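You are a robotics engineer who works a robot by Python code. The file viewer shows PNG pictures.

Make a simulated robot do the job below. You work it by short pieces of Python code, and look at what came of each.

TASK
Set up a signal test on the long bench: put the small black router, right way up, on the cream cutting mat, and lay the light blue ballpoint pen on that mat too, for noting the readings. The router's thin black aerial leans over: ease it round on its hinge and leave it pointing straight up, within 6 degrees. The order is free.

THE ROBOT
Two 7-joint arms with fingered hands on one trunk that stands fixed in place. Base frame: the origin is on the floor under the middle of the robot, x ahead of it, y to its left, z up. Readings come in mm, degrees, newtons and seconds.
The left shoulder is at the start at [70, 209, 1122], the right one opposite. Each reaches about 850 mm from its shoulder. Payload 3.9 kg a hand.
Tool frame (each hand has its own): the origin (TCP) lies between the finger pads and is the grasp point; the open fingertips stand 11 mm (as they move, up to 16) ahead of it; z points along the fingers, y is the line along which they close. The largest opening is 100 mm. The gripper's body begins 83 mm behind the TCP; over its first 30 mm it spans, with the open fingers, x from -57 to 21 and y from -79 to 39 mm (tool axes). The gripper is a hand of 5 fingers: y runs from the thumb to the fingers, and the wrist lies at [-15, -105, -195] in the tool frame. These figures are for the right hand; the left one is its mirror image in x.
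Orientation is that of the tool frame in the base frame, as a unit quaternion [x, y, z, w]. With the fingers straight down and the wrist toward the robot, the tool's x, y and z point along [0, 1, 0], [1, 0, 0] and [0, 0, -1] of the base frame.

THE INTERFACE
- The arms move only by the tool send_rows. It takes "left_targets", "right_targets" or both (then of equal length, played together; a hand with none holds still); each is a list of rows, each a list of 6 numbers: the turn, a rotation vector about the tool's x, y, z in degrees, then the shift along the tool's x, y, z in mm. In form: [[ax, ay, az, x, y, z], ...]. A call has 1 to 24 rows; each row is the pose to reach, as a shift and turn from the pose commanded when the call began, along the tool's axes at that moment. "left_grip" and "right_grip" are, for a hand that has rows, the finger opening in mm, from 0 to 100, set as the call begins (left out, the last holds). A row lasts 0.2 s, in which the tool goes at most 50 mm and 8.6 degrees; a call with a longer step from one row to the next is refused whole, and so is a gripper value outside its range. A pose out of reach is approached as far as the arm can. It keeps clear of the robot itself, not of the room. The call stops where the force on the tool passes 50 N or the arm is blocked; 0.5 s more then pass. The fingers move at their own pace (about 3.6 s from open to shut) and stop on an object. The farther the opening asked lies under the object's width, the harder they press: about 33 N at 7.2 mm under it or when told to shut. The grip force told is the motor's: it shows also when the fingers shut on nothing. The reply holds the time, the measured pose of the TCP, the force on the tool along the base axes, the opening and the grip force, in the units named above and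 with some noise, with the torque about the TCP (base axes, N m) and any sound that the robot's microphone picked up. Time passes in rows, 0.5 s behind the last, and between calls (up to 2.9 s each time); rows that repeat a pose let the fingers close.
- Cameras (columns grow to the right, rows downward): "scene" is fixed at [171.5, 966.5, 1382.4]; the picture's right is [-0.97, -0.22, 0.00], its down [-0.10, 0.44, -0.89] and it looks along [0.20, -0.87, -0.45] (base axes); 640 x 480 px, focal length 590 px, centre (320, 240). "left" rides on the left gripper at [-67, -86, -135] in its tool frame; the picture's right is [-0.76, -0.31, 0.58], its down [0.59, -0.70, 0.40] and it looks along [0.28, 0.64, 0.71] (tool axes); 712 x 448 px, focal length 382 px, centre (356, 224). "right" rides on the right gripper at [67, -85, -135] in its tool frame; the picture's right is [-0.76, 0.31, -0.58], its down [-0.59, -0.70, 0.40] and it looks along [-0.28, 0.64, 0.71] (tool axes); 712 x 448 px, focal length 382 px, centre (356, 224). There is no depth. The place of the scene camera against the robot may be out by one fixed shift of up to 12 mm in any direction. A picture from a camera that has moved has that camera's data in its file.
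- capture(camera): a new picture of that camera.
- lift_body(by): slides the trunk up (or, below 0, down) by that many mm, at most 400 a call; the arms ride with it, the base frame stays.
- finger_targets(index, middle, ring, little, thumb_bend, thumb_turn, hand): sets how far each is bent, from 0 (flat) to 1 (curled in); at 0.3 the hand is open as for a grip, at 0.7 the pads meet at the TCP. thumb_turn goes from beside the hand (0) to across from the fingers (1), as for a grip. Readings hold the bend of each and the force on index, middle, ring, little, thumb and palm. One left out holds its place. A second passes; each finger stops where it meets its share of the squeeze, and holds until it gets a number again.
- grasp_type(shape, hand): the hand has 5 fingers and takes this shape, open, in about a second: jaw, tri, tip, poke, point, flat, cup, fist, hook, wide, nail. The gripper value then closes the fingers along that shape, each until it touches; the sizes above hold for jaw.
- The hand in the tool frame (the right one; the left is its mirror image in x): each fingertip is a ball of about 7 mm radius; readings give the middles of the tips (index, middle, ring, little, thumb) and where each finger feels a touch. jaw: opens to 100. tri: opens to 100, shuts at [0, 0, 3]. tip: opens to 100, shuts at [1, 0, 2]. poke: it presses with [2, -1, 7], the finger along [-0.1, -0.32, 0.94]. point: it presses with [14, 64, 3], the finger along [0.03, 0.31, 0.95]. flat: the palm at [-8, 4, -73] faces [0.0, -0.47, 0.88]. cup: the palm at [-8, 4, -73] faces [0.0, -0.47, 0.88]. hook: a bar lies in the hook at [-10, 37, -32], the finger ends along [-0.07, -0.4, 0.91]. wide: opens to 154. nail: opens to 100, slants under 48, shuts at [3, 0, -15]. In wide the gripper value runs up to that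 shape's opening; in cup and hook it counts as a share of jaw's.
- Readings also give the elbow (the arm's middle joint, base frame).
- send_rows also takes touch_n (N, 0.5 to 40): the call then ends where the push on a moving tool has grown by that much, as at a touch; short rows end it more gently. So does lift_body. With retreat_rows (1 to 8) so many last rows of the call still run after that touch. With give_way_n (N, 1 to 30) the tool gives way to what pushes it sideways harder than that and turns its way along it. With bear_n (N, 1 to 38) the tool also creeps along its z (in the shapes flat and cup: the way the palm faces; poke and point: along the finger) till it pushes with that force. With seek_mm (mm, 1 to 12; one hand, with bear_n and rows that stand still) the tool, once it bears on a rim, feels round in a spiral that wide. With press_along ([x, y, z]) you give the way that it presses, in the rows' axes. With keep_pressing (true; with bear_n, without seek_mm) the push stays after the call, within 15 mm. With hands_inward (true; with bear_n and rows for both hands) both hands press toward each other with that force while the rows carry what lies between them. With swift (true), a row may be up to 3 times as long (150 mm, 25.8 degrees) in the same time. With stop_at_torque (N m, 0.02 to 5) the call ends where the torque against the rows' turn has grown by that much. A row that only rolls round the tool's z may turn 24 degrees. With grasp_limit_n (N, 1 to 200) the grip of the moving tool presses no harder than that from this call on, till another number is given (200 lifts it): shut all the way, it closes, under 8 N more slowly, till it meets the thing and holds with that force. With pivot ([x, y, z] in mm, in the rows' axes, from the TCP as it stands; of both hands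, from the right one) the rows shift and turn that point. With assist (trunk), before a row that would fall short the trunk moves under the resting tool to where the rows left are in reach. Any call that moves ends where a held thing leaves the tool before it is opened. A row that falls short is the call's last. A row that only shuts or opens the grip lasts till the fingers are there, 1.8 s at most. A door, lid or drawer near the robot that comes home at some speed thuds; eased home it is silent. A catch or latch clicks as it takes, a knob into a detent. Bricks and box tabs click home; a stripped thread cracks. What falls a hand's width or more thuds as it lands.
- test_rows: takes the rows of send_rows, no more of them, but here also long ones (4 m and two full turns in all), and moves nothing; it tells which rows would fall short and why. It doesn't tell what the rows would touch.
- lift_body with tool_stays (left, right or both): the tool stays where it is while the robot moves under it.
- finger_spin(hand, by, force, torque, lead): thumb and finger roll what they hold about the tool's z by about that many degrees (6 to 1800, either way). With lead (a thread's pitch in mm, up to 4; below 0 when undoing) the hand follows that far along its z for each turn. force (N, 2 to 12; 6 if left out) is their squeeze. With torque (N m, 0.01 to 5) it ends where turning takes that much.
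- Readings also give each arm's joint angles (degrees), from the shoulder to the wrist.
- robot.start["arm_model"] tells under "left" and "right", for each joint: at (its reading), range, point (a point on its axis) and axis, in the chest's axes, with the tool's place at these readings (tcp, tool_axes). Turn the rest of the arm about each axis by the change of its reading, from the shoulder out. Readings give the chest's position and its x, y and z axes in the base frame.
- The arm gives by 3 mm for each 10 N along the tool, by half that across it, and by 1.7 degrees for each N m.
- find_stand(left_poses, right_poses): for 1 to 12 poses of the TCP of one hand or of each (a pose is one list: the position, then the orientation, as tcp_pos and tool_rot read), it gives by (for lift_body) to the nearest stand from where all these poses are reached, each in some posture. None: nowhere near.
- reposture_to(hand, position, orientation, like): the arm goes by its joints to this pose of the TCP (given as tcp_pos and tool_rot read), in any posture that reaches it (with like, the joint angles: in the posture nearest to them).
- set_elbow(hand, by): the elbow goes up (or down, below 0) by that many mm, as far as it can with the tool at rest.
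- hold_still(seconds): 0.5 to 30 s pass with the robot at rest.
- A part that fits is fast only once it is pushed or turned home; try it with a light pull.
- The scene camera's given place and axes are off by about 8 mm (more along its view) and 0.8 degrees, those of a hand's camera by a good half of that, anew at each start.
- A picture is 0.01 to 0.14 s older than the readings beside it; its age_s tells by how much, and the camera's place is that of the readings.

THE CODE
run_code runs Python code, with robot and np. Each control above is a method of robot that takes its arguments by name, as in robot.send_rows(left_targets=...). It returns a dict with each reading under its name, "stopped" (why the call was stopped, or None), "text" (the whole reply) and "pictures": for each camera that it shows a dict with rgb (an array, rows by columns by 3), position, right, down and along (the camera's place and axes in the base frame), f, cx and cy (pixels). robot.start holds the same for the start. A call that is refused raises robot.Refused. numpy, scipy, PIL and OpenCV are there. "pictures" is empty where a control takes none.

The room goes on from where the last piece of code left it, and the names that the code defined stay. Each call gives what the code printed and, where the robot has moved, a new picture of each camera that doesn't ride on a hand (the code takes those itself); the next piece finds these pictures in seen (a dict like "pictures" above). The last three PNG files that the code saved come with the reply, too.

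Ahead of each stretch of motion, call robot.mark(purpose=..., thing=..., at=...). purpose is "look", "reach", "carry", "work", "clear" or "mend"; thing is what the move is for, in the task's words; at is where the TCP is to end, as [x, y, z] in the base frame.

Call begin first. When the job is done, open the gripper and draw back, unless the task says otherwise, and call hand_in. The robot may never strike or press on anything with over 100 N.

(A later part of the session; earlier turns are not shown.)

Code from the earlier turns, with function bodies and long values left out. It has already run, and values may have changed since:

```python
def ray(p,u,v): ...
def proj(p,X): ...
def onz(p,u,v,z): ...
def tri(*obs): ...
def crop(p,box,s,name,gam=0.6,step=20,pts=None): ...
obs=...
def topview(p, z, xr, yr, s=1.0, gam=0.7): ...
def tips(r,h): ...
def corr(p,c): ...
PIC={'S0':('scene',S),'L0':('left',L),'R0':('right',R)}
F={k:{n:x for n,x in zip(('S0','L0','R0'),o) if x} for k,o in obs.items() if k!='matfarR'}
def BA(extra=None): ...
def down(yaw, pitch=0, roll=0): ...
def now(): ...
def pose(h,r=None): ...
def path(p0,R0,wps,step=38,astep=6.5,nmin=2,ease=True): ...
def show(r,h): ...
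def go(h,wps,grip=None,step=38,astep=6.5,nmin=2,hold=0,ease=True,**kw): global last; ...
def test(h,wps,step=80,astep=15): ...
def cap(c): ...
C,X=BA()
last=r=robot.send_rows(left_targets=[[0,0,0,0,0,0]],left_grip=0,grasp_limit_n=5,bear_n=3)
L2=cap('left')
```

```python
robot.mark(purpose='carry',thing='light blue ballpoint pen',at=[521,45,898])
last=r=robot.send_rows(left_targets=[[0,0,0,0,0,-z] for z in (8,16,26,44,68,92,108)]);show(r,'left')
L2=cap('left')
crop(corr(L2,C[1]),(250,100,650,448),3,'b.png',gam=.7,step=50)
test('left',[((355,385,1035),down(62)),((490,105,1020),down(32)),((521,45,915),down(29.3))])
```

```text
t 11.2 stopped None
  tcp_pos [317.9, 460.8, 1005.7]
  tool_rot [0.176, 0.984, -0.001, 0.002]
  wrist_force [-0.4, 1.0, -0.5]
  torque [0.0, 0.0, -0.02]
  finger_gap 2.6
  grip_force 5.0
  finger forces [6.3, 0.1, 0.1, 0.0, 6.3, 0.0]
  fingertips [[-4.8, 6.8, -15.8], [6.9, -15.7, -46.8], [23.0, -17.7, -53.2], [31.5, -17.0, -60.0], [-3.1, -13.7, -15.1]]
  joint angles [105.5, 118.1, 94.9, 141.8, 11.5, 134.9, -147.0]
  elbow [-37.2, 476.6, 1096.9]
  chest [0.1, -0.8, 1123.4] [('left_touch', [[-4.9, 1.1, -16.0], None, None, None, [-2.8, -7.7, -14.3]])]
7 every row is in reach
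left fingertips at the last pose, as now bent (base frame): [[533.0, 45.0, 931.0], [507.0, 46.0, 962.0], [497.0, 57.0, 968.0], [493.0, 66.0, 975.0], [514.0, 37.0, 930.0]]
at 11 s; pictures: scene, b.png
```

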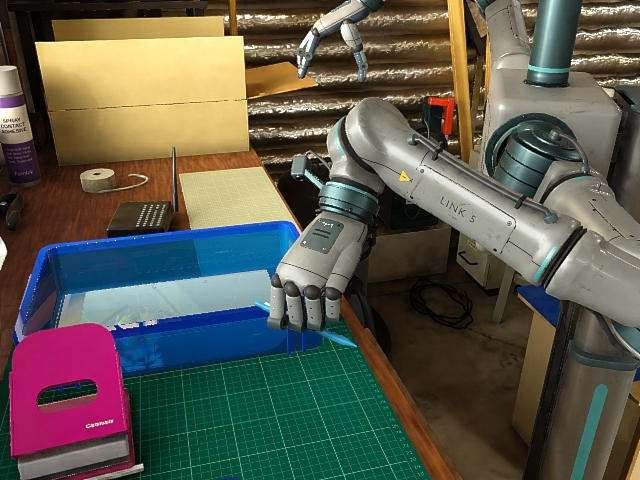

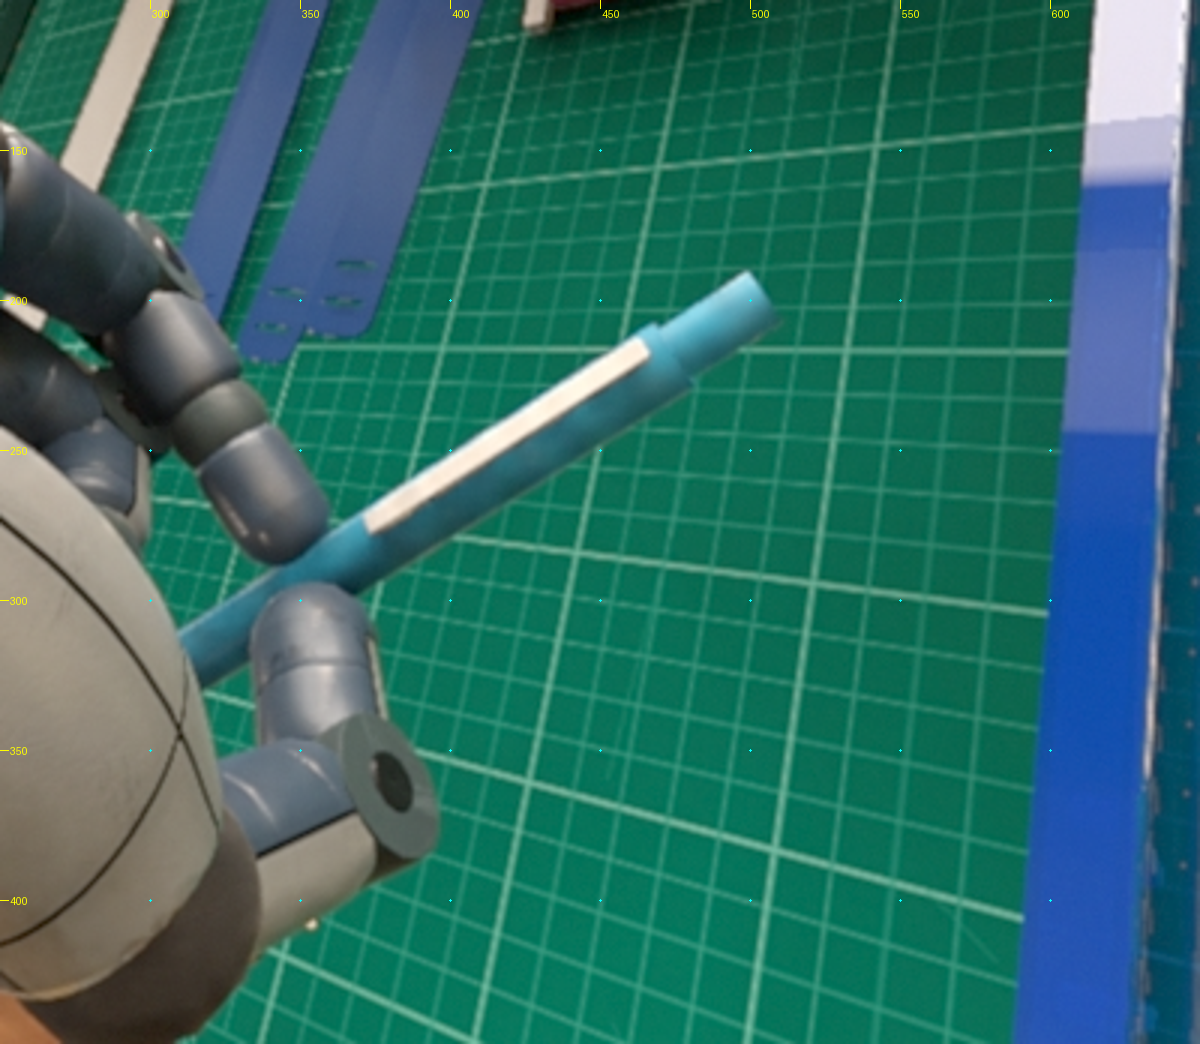

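```python
r=go('left',[((360,385,1030),down(62)),((500,85,1012),down(32)),((521,45,908),down(29.3))],step=34)
L3=cap('left');S3=cap('scene')
crop(corr(L3,C[1]),(0,0,712,448),2,'b.png',gam=.7,step=50,pts=[X[k] for k in obs if k in X])
```

```text
18 rows
t 15.1 stopped None
  tcp_pos [523.1, 46.0, 907.5]
  tool_rot [0.503, 0.864, 0.002, -0.002]
  wrist_force [-0.7, 0.0, 0.4]
  torque [0.0, 0.03, 0.03]
  finger_gap 2.6
  grip_force 4.9
  finger forces [6.2, 0.0, 0.1, 0.0, 6.2, 0.1]
  fingertips [[-4.8, 6.8, -15.8], [6.9, -15.7, -46.8], [23.0, -17.7, -53.2], [31.5, -17.0, -60.0], [-3.1, -13.7, -15.1]]
  joint angles [84.0, 31.0, 92.8, 110.0, 3.5, 128.2, -122.0]
  elbow [330.6, 332.2, 1097.1]
  chest [0.2, -0.5, 1121.2] [('left_touch', [[-5.0, 2.3, -15.3], None, None, None, [-3.2, -7.4, -15.1]])]
at 15 s; pictures: scene, b.png
```

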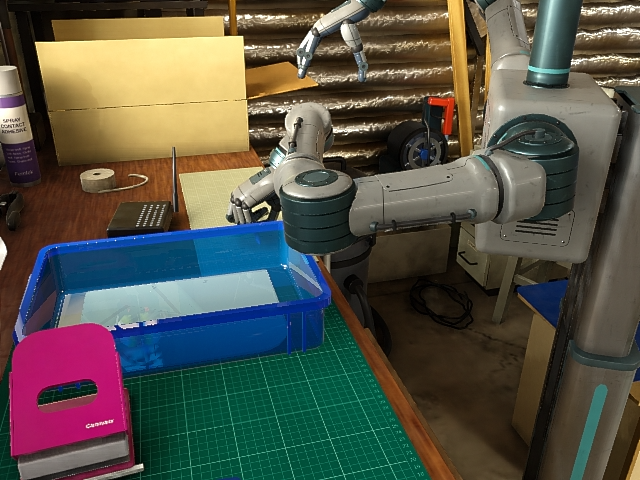

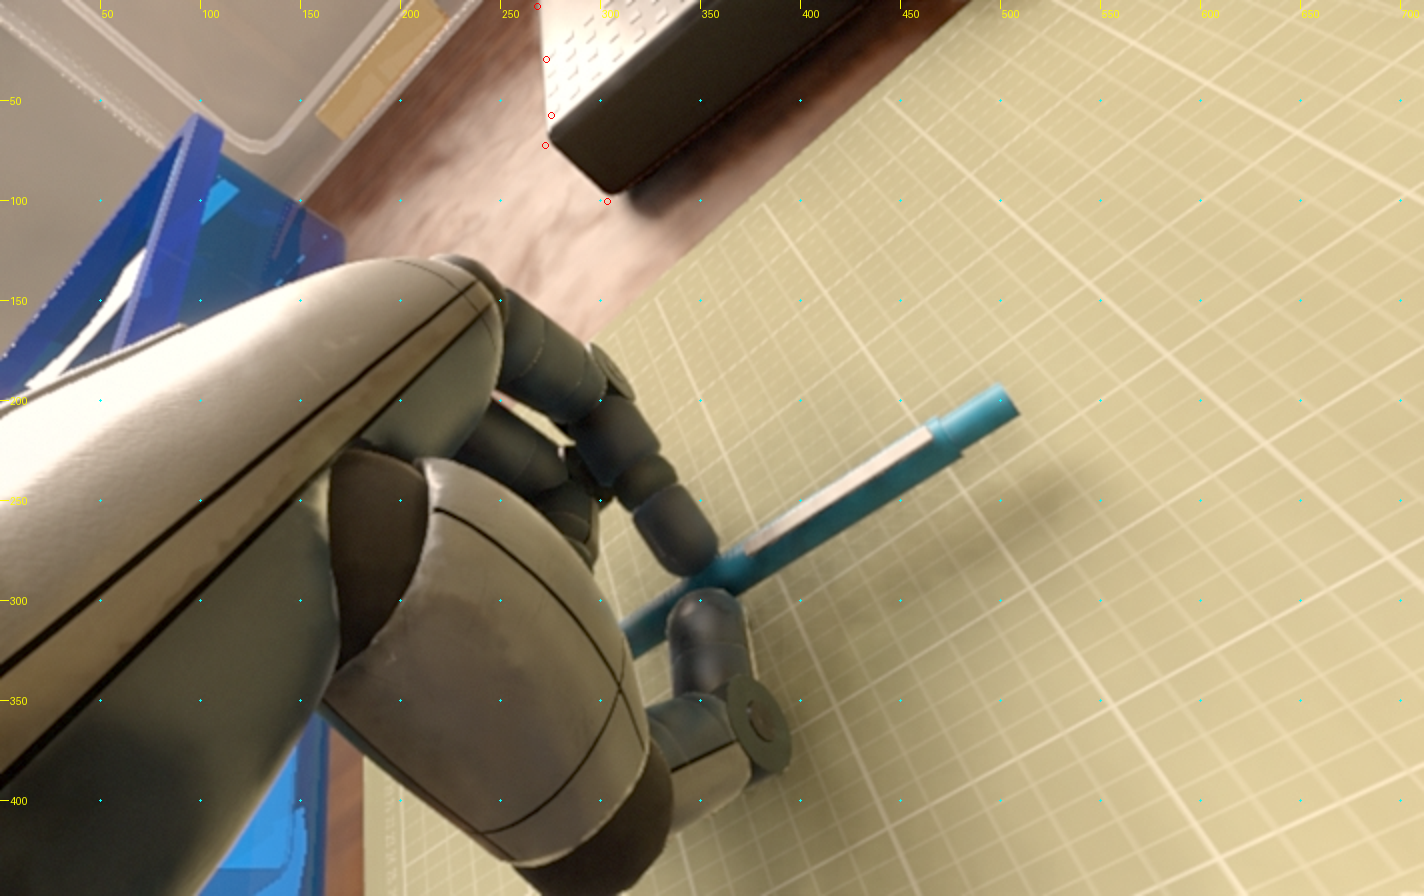

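```python
last=r=robot.send_rows(left_targets=[[0,0,0,0,0,z] for z in (4,7,9,10.5,12,13.5,15,16.5)],touch_n=2);show(r,'left')
L4=cap('left')
crop(corr(L4,C[1]),(250,100,650,448),3,'b.png',gam=.7,step=50)
```

```text
t 17.2 stopped stopped in row 8 (left hand): the force on the tool changed by as much as was asked; the commanded pose now lies on the row's line, as far along as the tool got
  tcp_pos [524.5, 44.8, 896.6]
  tool_rot [0.503, 0.864, 0.001, -0.002]
  wrist_force [-0.5, -0.2, 1.3]
  torque [0.03, 0.01, 0.02]
  finger_gap 3.3
  grip_force 5.1
  finger forces [6.3, 0.1, 0.0, 0.0, 6.2, 0.0]
  fingertips [[-5.3, 6.1, -17.5], [6.9, -15.7, -46.8], [22.7, -19.0, -53.0], [32.2, -16.8, -61.1], [-3.1, -13.7, -15.1]]
  joint angles [82.1, 30.8, 93.1, 109.6, 2.0, 127.7, -121.8]
  elbow [328.7, 329.5, 1085.3]
  chest [-0.1, -0.5, 1121.3] [('left_touch', [[-4.8, 0.3, -15.6], None, None, None, [-3.0, -6.6, -15.9]])]
at 17 s; pictures: scene, b.png
```

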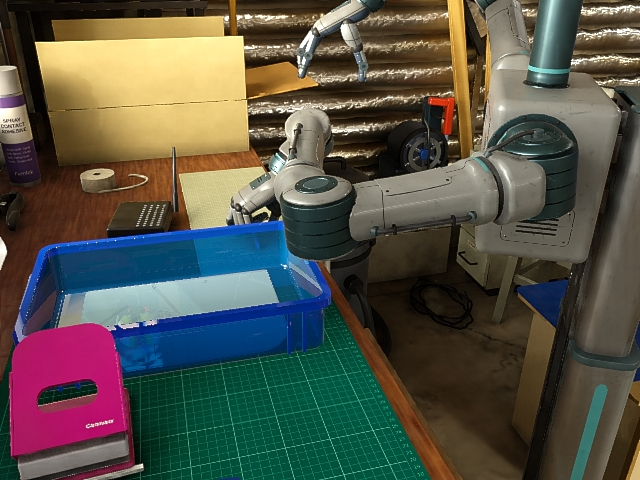

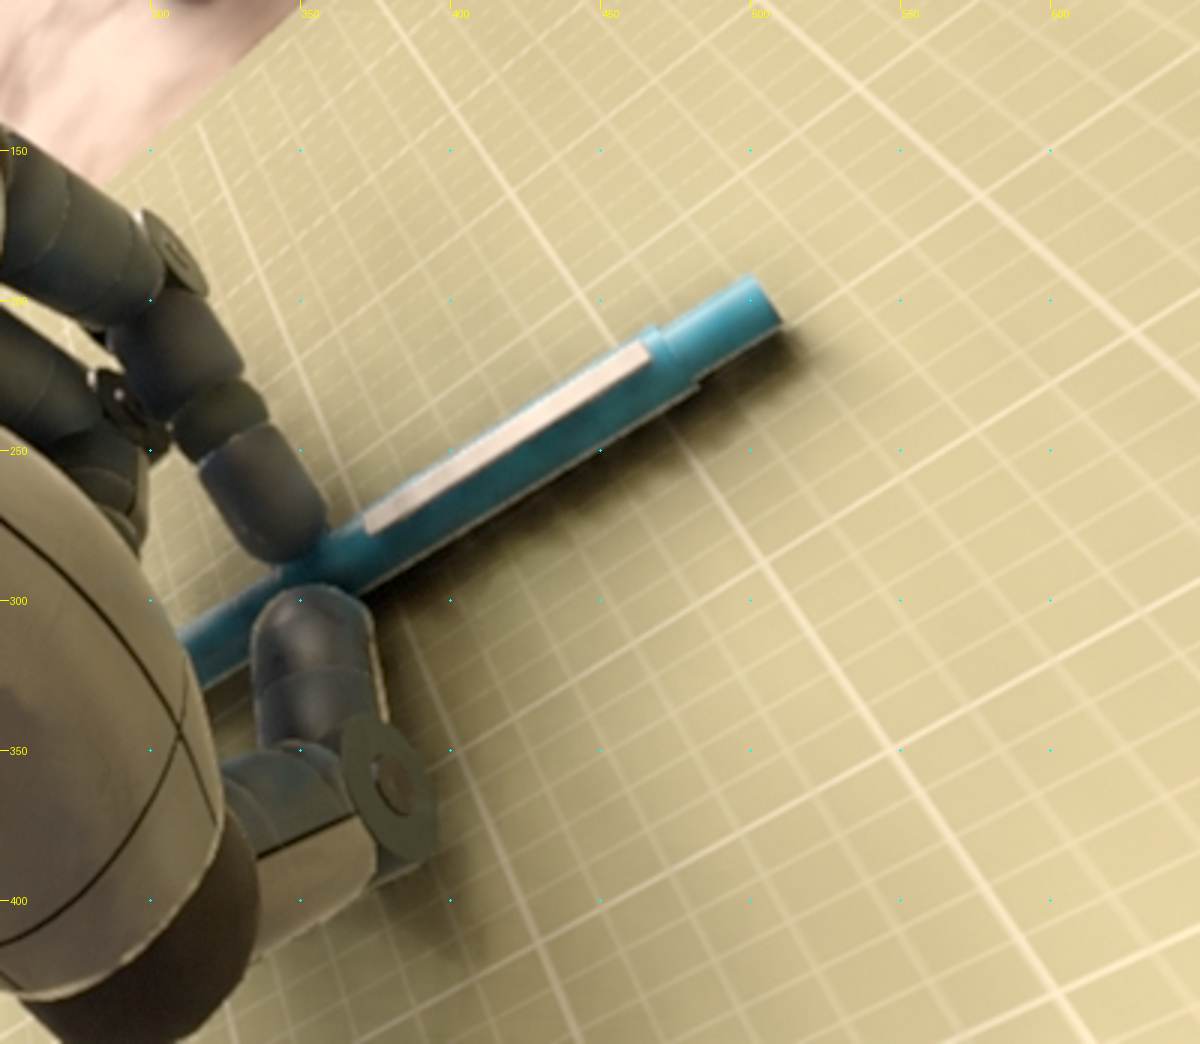

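```python
robot.mark(purpose='clear',thing='light blue ballpoint pen',at=[470,200,1080])
last=r=robot.send_rows(left_targets=[[0,0,0,0,0,-z] for z in (0.5,1,1.5,2)],left_grip=24);show(r,'left')
if r['left_finger_gap']>16:
    p,Rr=pose('left')
    r=go('left',[(p+[0,0,40],Rr),((512,70,1020),down(26)),((470,200,1080),down(12))])
L5=cap('left');S5=cap('scene')
crop(corr(L5,C[1]),(0,0,712,448),2,'b.png',gam=.7,step=50,pts=[X[k] for k in obs if k in X])
```

```text
t 18.9 stopped None
  tcp_pos [523.7, 46.3, 898.1]
  tool_rot [0.503, 0.864, 0.0, -0.001]
  wrist_force [-0.3, -0.7, 1.2]
  torque [0.04, -0.01, -0.01]
  finger_gap 24.2
  grip_force 0.0
  finger forces [1.3, 0.1, 0.0, 0.1, 0.1, 0.1]
  fingertips [[-2.1, 20.0, -13.6], [9.0, -11.0, -32.9], [23.3, -16.8, -41.4], [32.9, -15.8, -49.4], [-3.5, -19.9, -15.9]]
  joint angles [82.4, 30.9, 93.0, 109.9, 2.2, 127.9, -121.8]
  elbow [330.3, 331.1, 1087.9]
  chest [-0.1, -0.6, 1121.3] [('left_touch', [[-6.2, 18.9, -4.7], None, None, None, None])]
9 rows
t 21.2 stopped None
  tcp_pos [470.8, 201.4, 1080.7]
  tool_rot [0.629, 0.777, 0.0, 0.003]
  wrist_force [0.6, 0.7, -0.3]
  torque [0.01, 0.03, -0.02]
  finger_gap 24.6
  grip_force 0.1
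  finger forces [0.1, 0.1, 0.0, 0.1, 0.0, 0.0]
  fingertips [[-3.5, 19.0, -15.0], [9.4, -11.7, -31.5], [23.3, -16.8, -41.4], [32.9, -15.8, -49.4], [-3.5, -19.9, -15.9]]
  joint angles [94.1, 66.8, 115.1, 127.6, 30.6, 123.1, -155.8]
  elbow [209.2, 463.5, 1144.3]
  chest [-0.1, -0.4, 1121.4] []
at 21 s; pictures: scene, b.png
```

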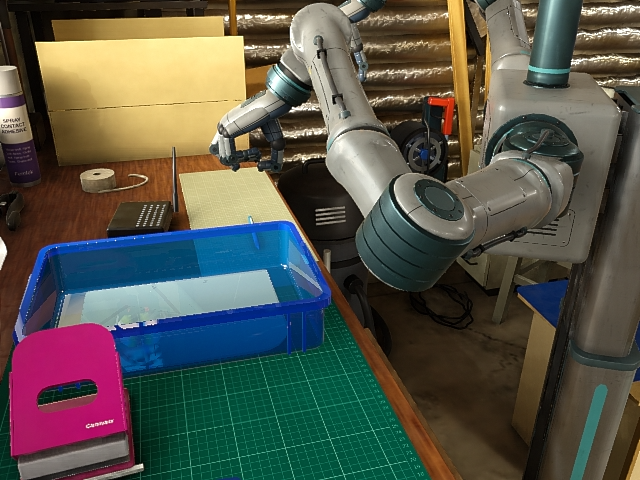

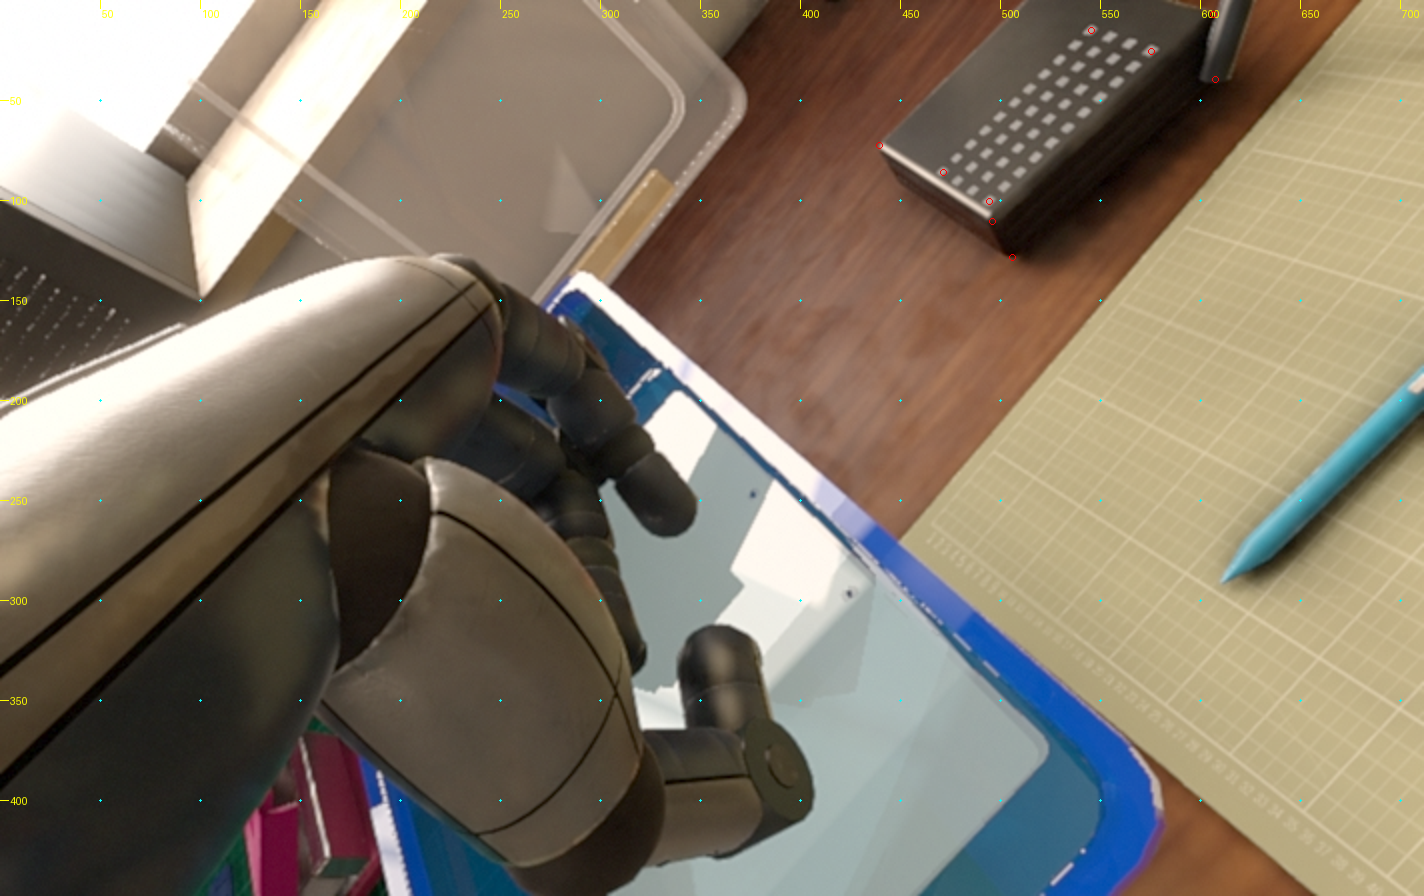

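```python
R1=cap('right')
robot.mark(purpose='reach',thing='small black router',at=[734,75,916])
last=r=robot.grasp_type(shape='wide',hand='right');show(r,'right')
r=go('right',[((695,68,1050),down(18)),((734,76,975),down(19)) ],grip=122)
R2=cap('right');L6=cap('left');S6=cap('scene');T2=tips(r,'right')
pts=[X[k] for k in obs if k in X]
crop(corr(R2,C[2]),(0,0,712,448),2,'a.png',gam=.6,step=50,pts=pts+list(T2))
crop(corr(L6,C[1]),(400,0,712,200),4,'b.png',gam=.6,step=20,pts=pts+list(T2))
```

```text
t 22.1 stopped None
  tcp_pos [415.9, -119.0, 1171.8]
  tool_rot [0.661, 0.75, -0.001, 0.0]
  wrist_force [-0.2, -0.5, 0.8]
  torque [0.0, -0.03, 0.01]
  finger_gap 152.9
  grip_force 0.0
  finger forces [0.0, 0.0, 0.0, 0.1, 0.0, 0.0]
  fingertips [[5.9, 81.7, -20.1], [-10.7, 82.8, -14.2], [-27.8, 82.6, -18.7], [-45.8, 73.3, -39.2], [-1.2, -84.0, -13.5]]
  joint angles [169.7, 52.1, 53.3, 123.5, -41.9, -86.2, 79.3]
  elbow [123.3, -420.8, 1311.8]
  chest [0.1, -0.5, 1121.4] []
14 rows
t 25.4 stopped None
  tcp_pos [734.6, 77.3, 975.2]
  tool_rot [0.581, 0.814, 0.001, 0.0]
  wrist_force [-0.2, 0.8, -0.1]
  torque [0.0, 0.0, -0.02]
  finger_gap 122.4
  grip_force 0.0
  finger forces [0.0, 0.1, 0.0, 0.1, 0.1, 0.0]
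  fingertips [[6.7, 67.2, -6.8], [-10.7, 67.9, -2.9], [-27.8, 67.8, -5.7], [-44.1, 64.0, -28.1], [0.1, -68.2, -3.0]]
  joint angles [102.0, -7.7, 65.3, 30.4, -57.0, -61.1, 36.7]
  elbow [346.7, -143.8, 1168.9]
  chest [-0.9, -0.3, 1122.8] []
at 25 s; pictures: scene, a.png, b.png
```

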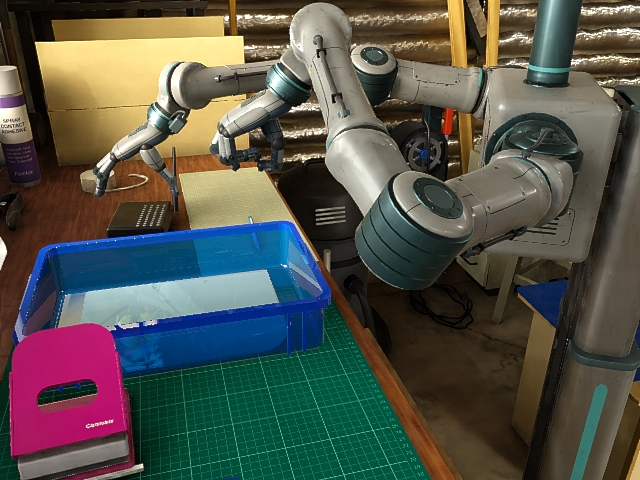

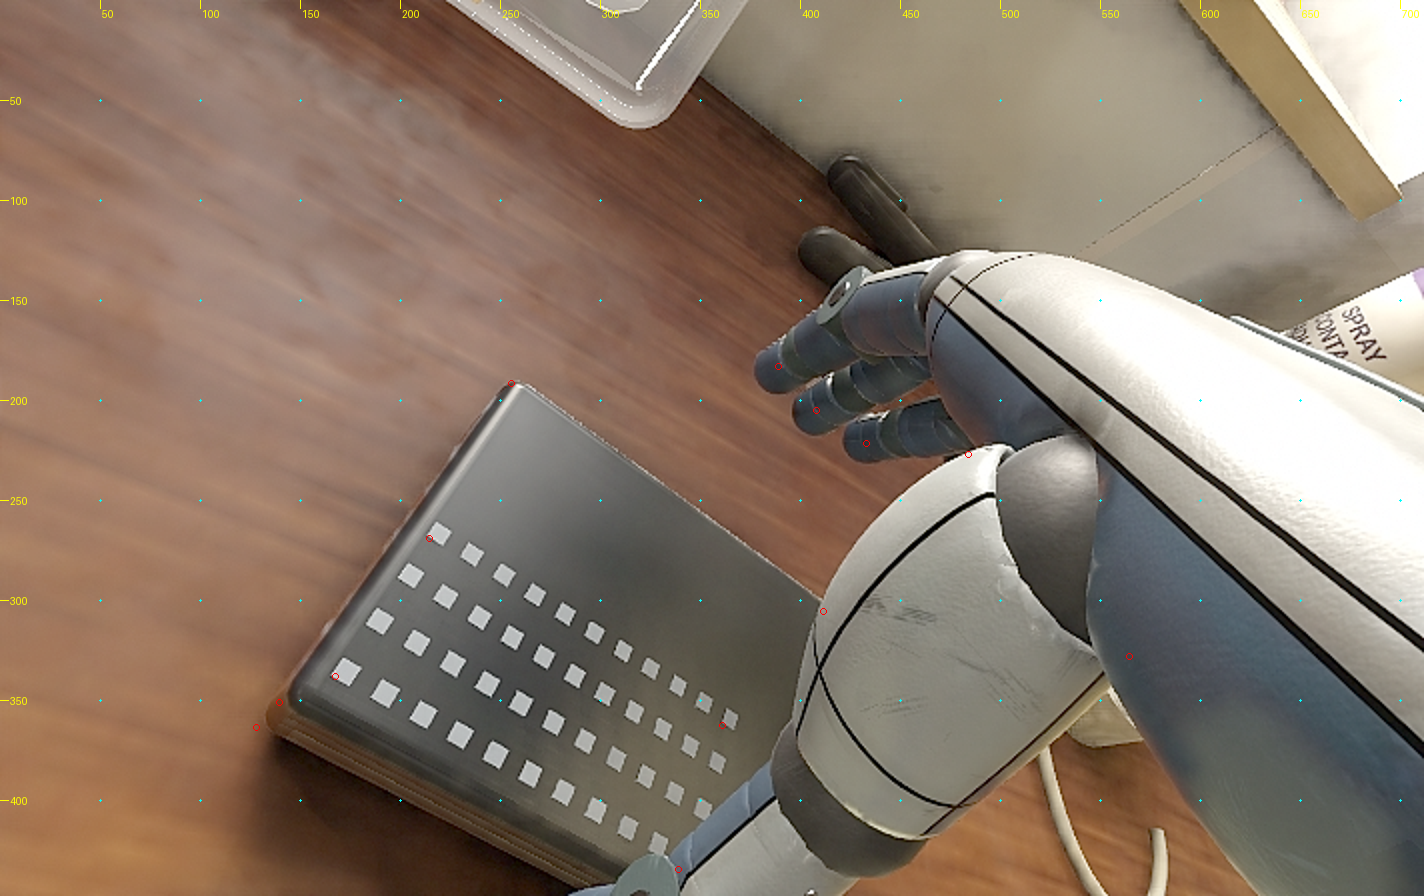

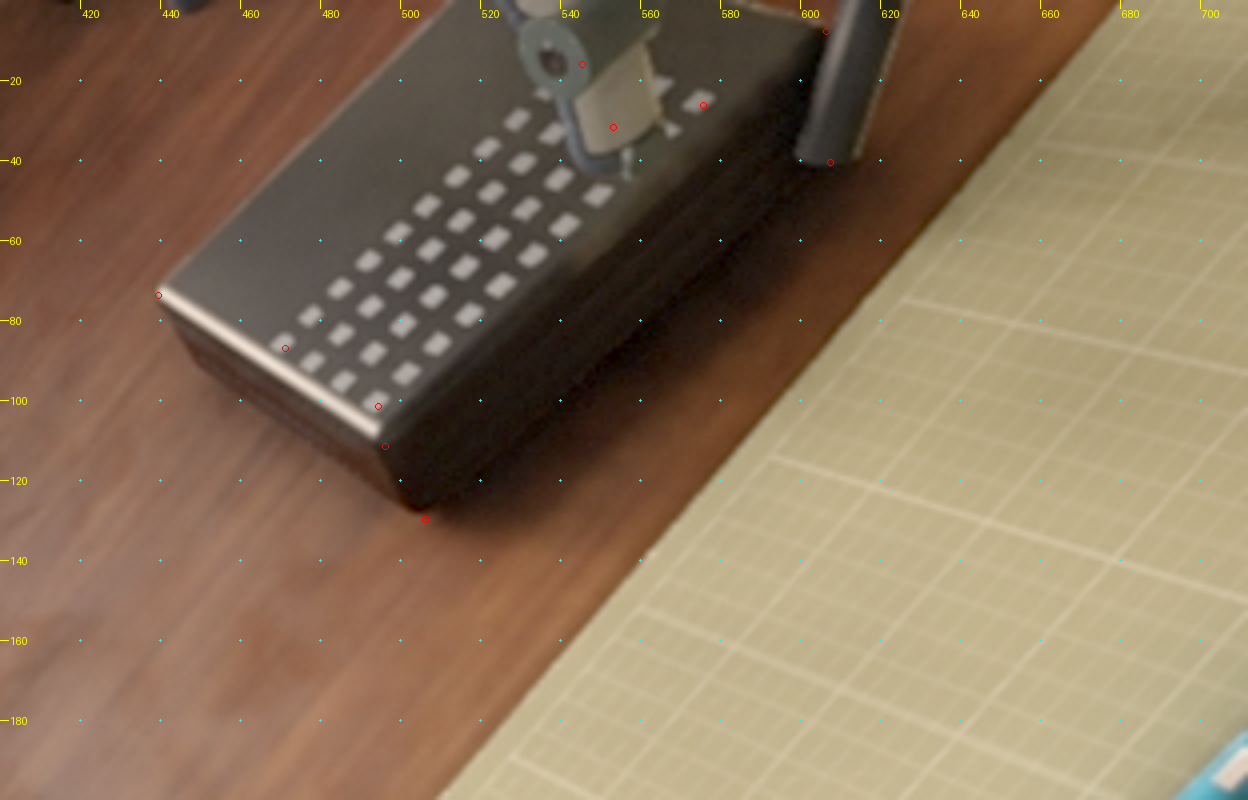

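```python
PIC['R2']=('right',R2);PIC['L6']=('left',L6);PIC['L3']=('left',L3)
F['d_farL'].update(R2=(219.5,266.5),L6=(470.3,85.7));F['d_nearL'].update(R2=(173.3,335.7),L6=(493.7,100))
F['d_farR'].update(R2=(364.7,359.3));F['d_nearR'].update(L6=(574.7,25.2))
F['c_farL'].update(R2=(257,189.5),L6=(439.5,72));F['c_nearL'].update(R2=(143,349),L6=(495,110),L3=(274,68))
F['b_nearL'].update(R2=(132,362),L6=(505,128),L3=(305,97.5));F['ant_base'].update(L6=(606.5,39))
C,X=BA()
for k in obs:print(k,X[k])
cen=np.mean([X[k] for k in ['c_farL','c_nearL','c_farR','c_nearR']],0);d=X['d_farL']-X['d_farR'];yaw=np.degrees(np.arctan2(d[1],d[0]))-90
print(cen,yaw,np.linalg.norm(X['c_farL']-X['c_nearL']))
if np.linalg.norm(cen[:2]-[734,75])<6:
    r=go('right',[((cen[0],cen[1],922),down(yaw))],step=20)
    R3=cap('right');L7=cap('left');T2=tips(r,'right');pts=[X[k] for k in obs if k in X]
    crop(corr(R3,C[2]),(0,0,712,448),2,'a.png',gam=.6,step=50,pts=pts+list(T2))
    crop(corr(L7,C[1]),(400,0,712,200),4,'b.png',gam=.6,step=20,pts=pts+list(T2))
```

```text
cost 27.98144693995006 207
[[  0.21  -0.39  -0.57  -7.44  -3.14 -16.17]
 [  0.1   -0.19  -0.37  -1.86   0.29   4.27]
 [  0.27   0.47   0.39  -0.22   0.74   2.23]]
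d_farL [715.91 125.34 935.87]
d_nearL [682.04 113.33 935.87]
d_farR [745.21  40.19 935.87]
d_nearR [711.11  28.18 935.91]
c_farL [762.16 147.62 934.24]
c_nearL [671.58 116.32 933.95]
c_farR [801.3   33.81 934.73]
c_nearR [710.72   2.8  935.37]
b_nearL [671.52 115.66 904.67]
ant_base [695.8   11.49 916.53]
ant_tip [ 719.    -50.89 1027.81]
matfarR [ 803.98 -223.36  900.98]
twine [ 943.74 -106.93  929.48]
[736.44  75.14 934.57] 18.9881353011168 95.83727893605209
5 rows
t 26.8 stopped None
  tcp_pos [736.2, 74.1, 923.2]
  tool_rot [0.581, 0.814, 0.001, 0.001]
  wrist_force [-0.2, 0.1, -0.2]
  torque [-0.01, 0.0, 0.03]
  finger_gap 122.4
  grip_force 0.0
  finger forces [0.0, 0.1, 0.0, 0.1, 0.0, 0.0]
  fingertips [[6.7, 67.2, -6.8], [-10.7, 67.9, -2.9], [-27.8, 67.8, -5.7], [-44.1, 64.0, -28.1], [0.1, -68.2, -3.0]]
  joint angles [97.5, -6.5, 65.1, 32.6, -63.1, -55.8, 37.8]
  elbow [351.7, -145.6, 1144.5]
  chest [0.3, -1.5, 1121.5] []
at 27 s; pictures: scene, a.png, b.png
```

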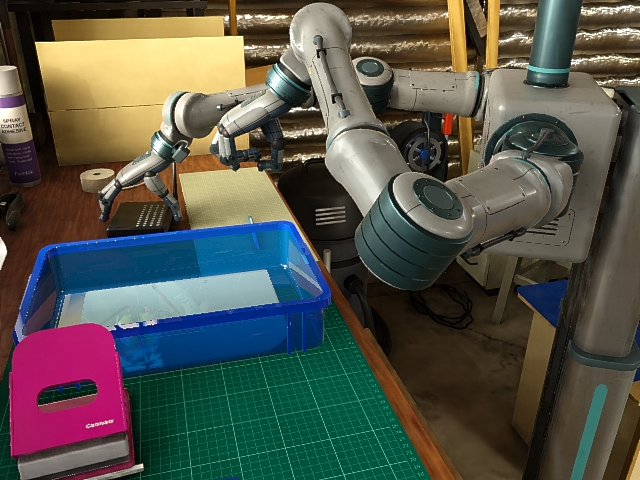

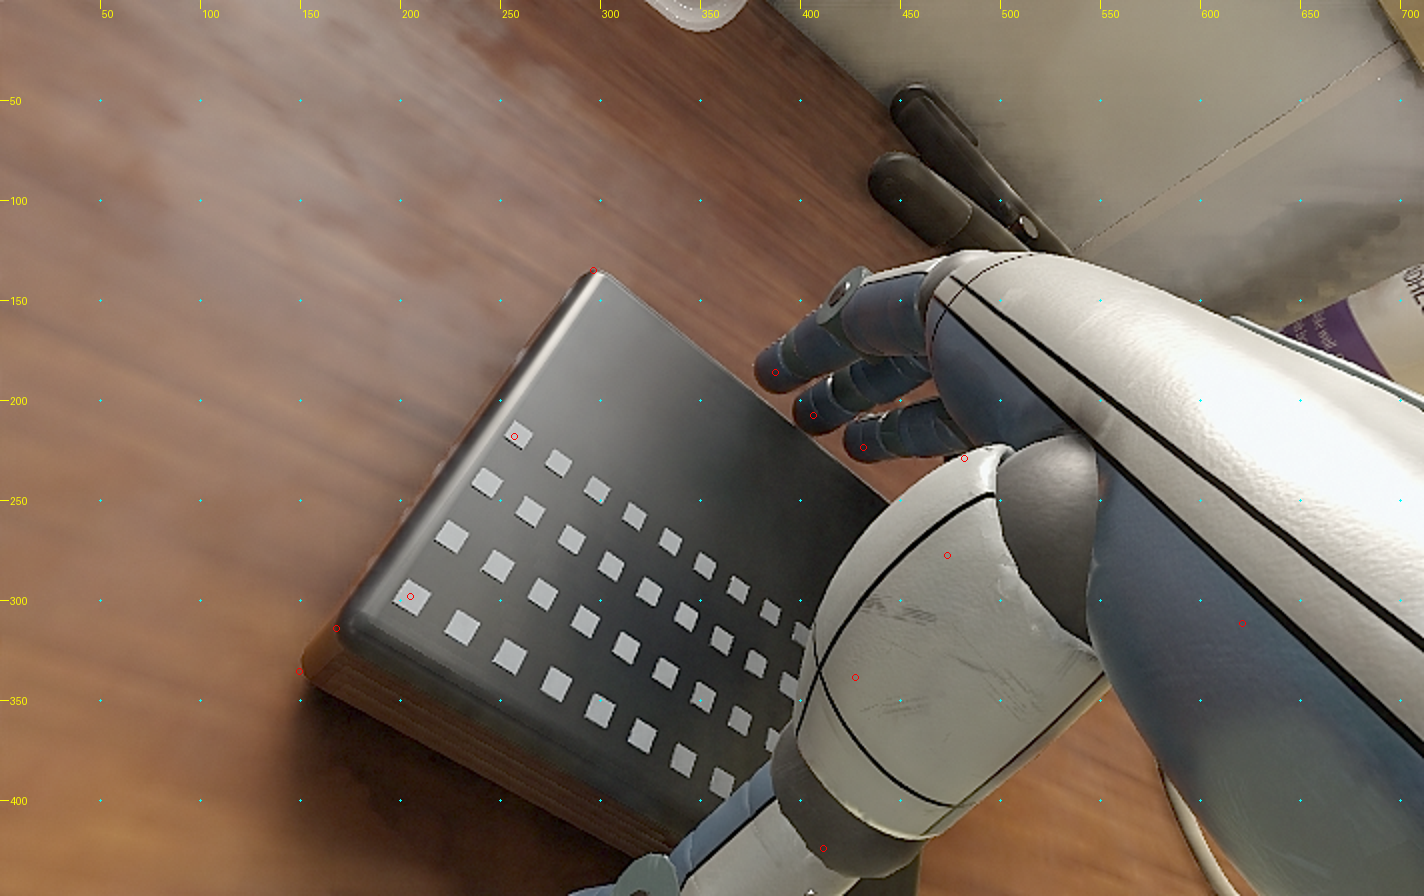

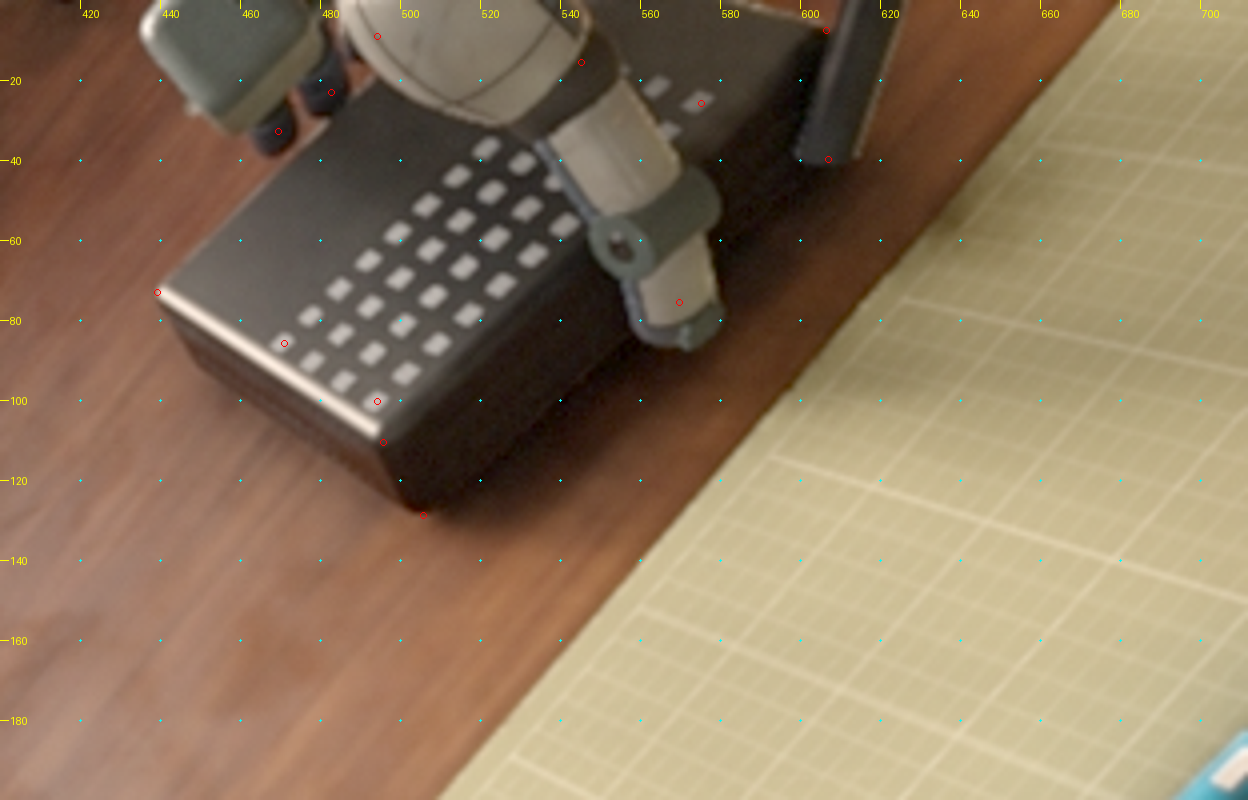

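```python
last=r=robot.send_rows(right_targets=[[0,0,0,0,0,1.5],[0,0,0,0,0,3]]+[[0,0,0,0,0,3]]*4,right_grip=80,grasp_limit_n=15);show(r,'right')
R4=cap('right');L8=cap('left');T2=tips(r,'right');rg=r
crop(corr(R4,C[2]),(0,0,712,448),2,'a.png',gam=.6,step=50,pts=pts+list(T2))
crop(corr(L8,C[1]),(400,0,712,200),4,'b.png',gam=.6,step=20,pts=pts+list(T2))
```

```text
t 28.4 stopped None
  tcp_pos [737.8, 72.5, 923.3]
  tool_rot [0.58, 0.814, 0.004, 0.003]
  wrist_force [4.4, 1.5, 3.9]
  torque [0.01, -0.03, 0.08]
  finger_gap 98.2
  grip_force 15.1
  finger forces [15.1, 5.1, 2.3, 2.0, 18.6, 0.0]
  fingertips [[5.9, 56.6, -1.5], [-10.9, 51.8, 4.4], [-28.1, 55.1, 0.1], [-43.2, 47.6, -16.8], [0.2, -58.5, 2.2]]
  joint angles [97.4, -6.5, 65.0, 32.4, -63.2, -55.2, 37.4]
  elbow [351.7, -145.6, 1144.5]
  chest [0.2, -1.3, 1121.5] [('right_touch', [[6.8, 47.5, -12.3], [-10.7, 46.6, 3.3], [-27.3, 47.1, -13.5], [-43.2, 47.0, -12.7], [-0.1, -53.3, 0.4]])]
at 28 s; pictures: scene, a.png, b.png
```

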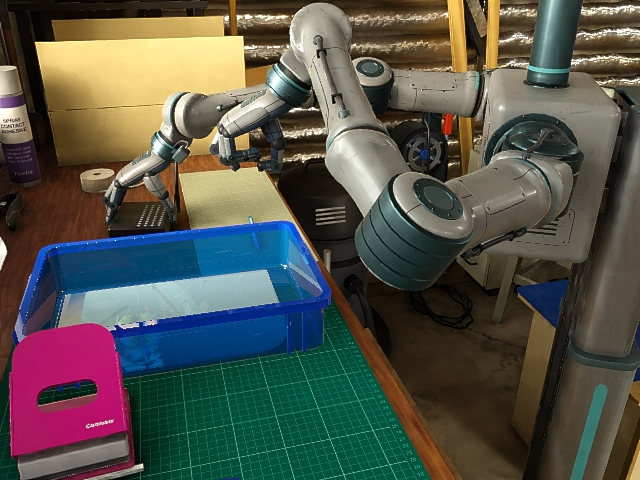

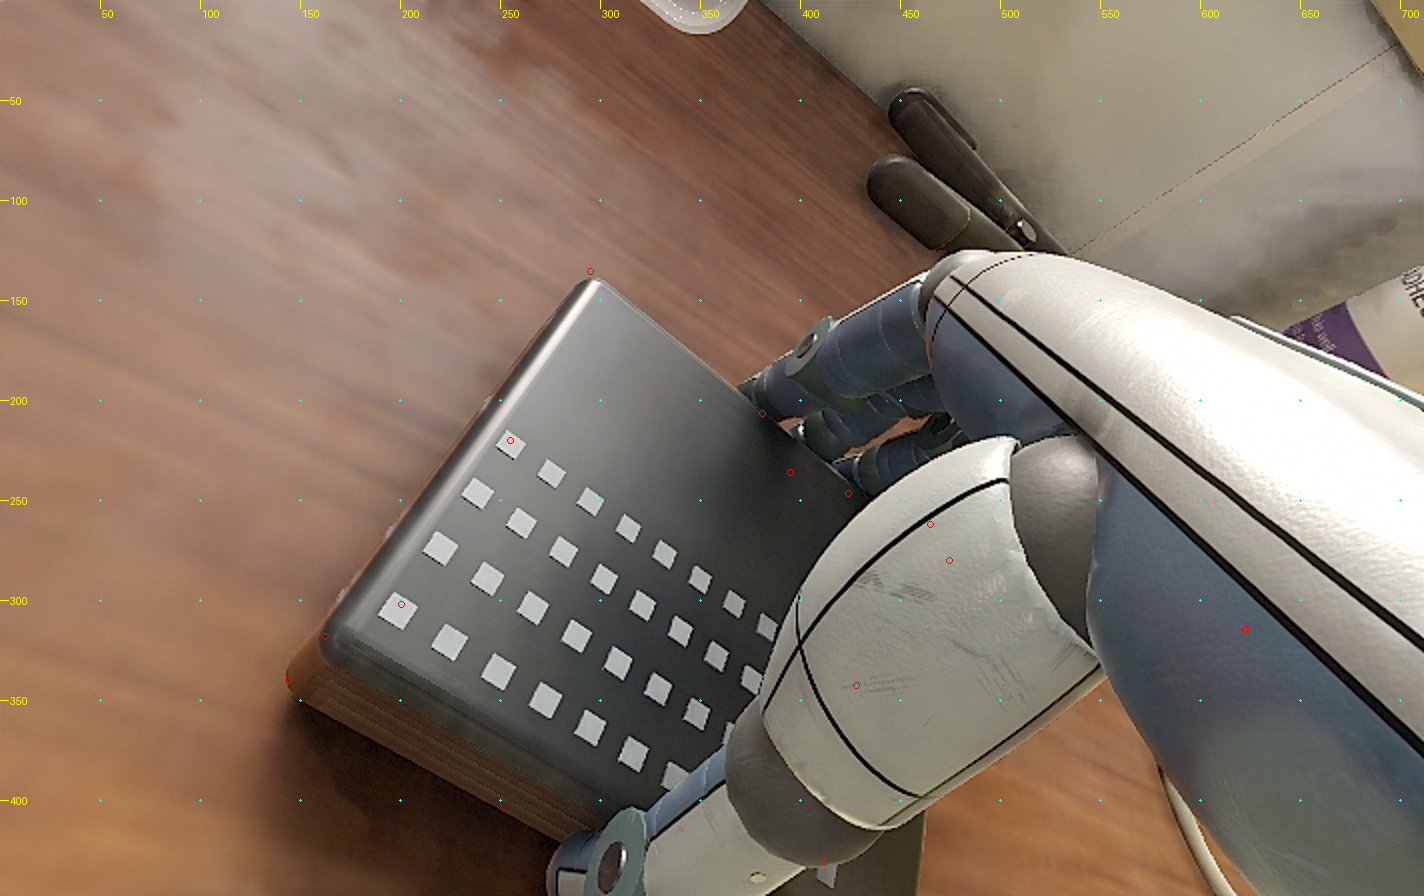

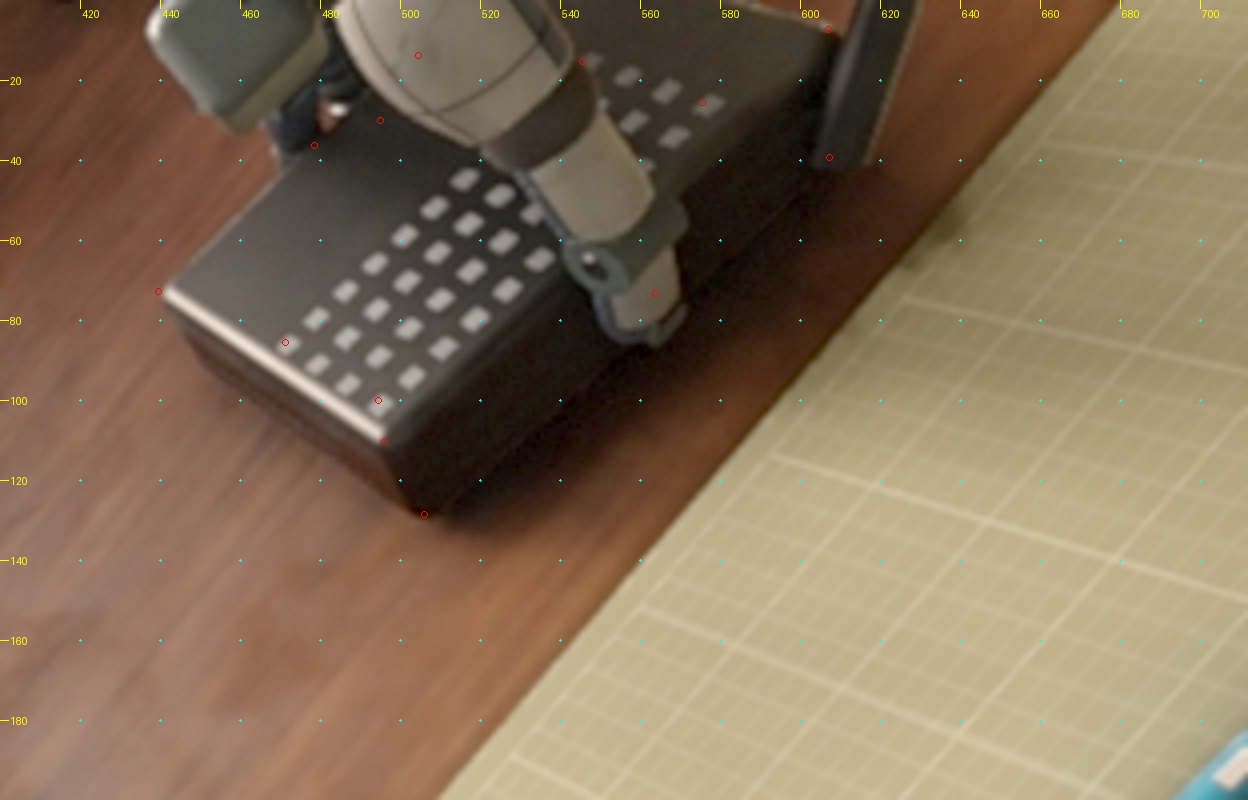

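```python
robot.mark(purpose='carry',thing='small black router',at=[626,-104,926])
p,Rr=pose('right')
r=go('right',[(p+[-2,0,28],down(19)),((705,25,972),down(21.5)),((634,-92,960),down(28.5)),((626,-104,938),down(29.3))],step=26)
print(r['text'][:200])
R5=cap('right');S9=cap('scene')
crop(corr(R5,C[2]),(0,0,712,448),2,'a.png',gam=.6,step=50)
crop(S9,(140,90,320,240),6,'b.png',gam=.7,step=10)
```

```text
12 rows
t 31.2 stopped None
  tcp_pos [624.5, -103.0, 936.3]
  tool_rot [0.505, 0.863, -0.003, -0.004]
  wrist_force [1.1, 0.6, -3.4]
  torque [0.0, 0.03, 0.01]
  finger_gap 98.9
  grip_force 14.8
  finger forces [8.7, 4.9, 1.8, 0.4, 15.6, 0.1]
  fingertips [[5.3, 55.0, -0.2], [-10.9, 51.8, 4.4], [-28.3, 54.3, -0.3], [-42.7, 46.1, -17.1], [0.2, -58.5, 2.2]]
  joint angles [114.6, 41.3, 59.3, 93.3, -73.2, -47.8, 35.6]
  elbow [287.6, -380.0, 1204.8]
  chest [-0.1, -0.2, 1121.9] [('right_touch', [[6.7, 47.1, -9.4], [-11.5, 46.9, 4.3], [-27.2, 46.6, -11.2], [-42.2, 45.4, -11.2], [-0.1, -53.2, 4.0]])]
t: 31.2
left_tcp_pos: [471.0, 199.6, 1082.5]
left_tool_rot: [0.629, 0.778, -0.001, 0.002]
left_wrist_force: [0.5, 0.1, -0.1]
left_torque: [0.03, -0.01, -0.04]
left_finger_gap: 24.6
left_grip_force: 0.
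at 31 s; pictures: scene, a.png, b.png
```

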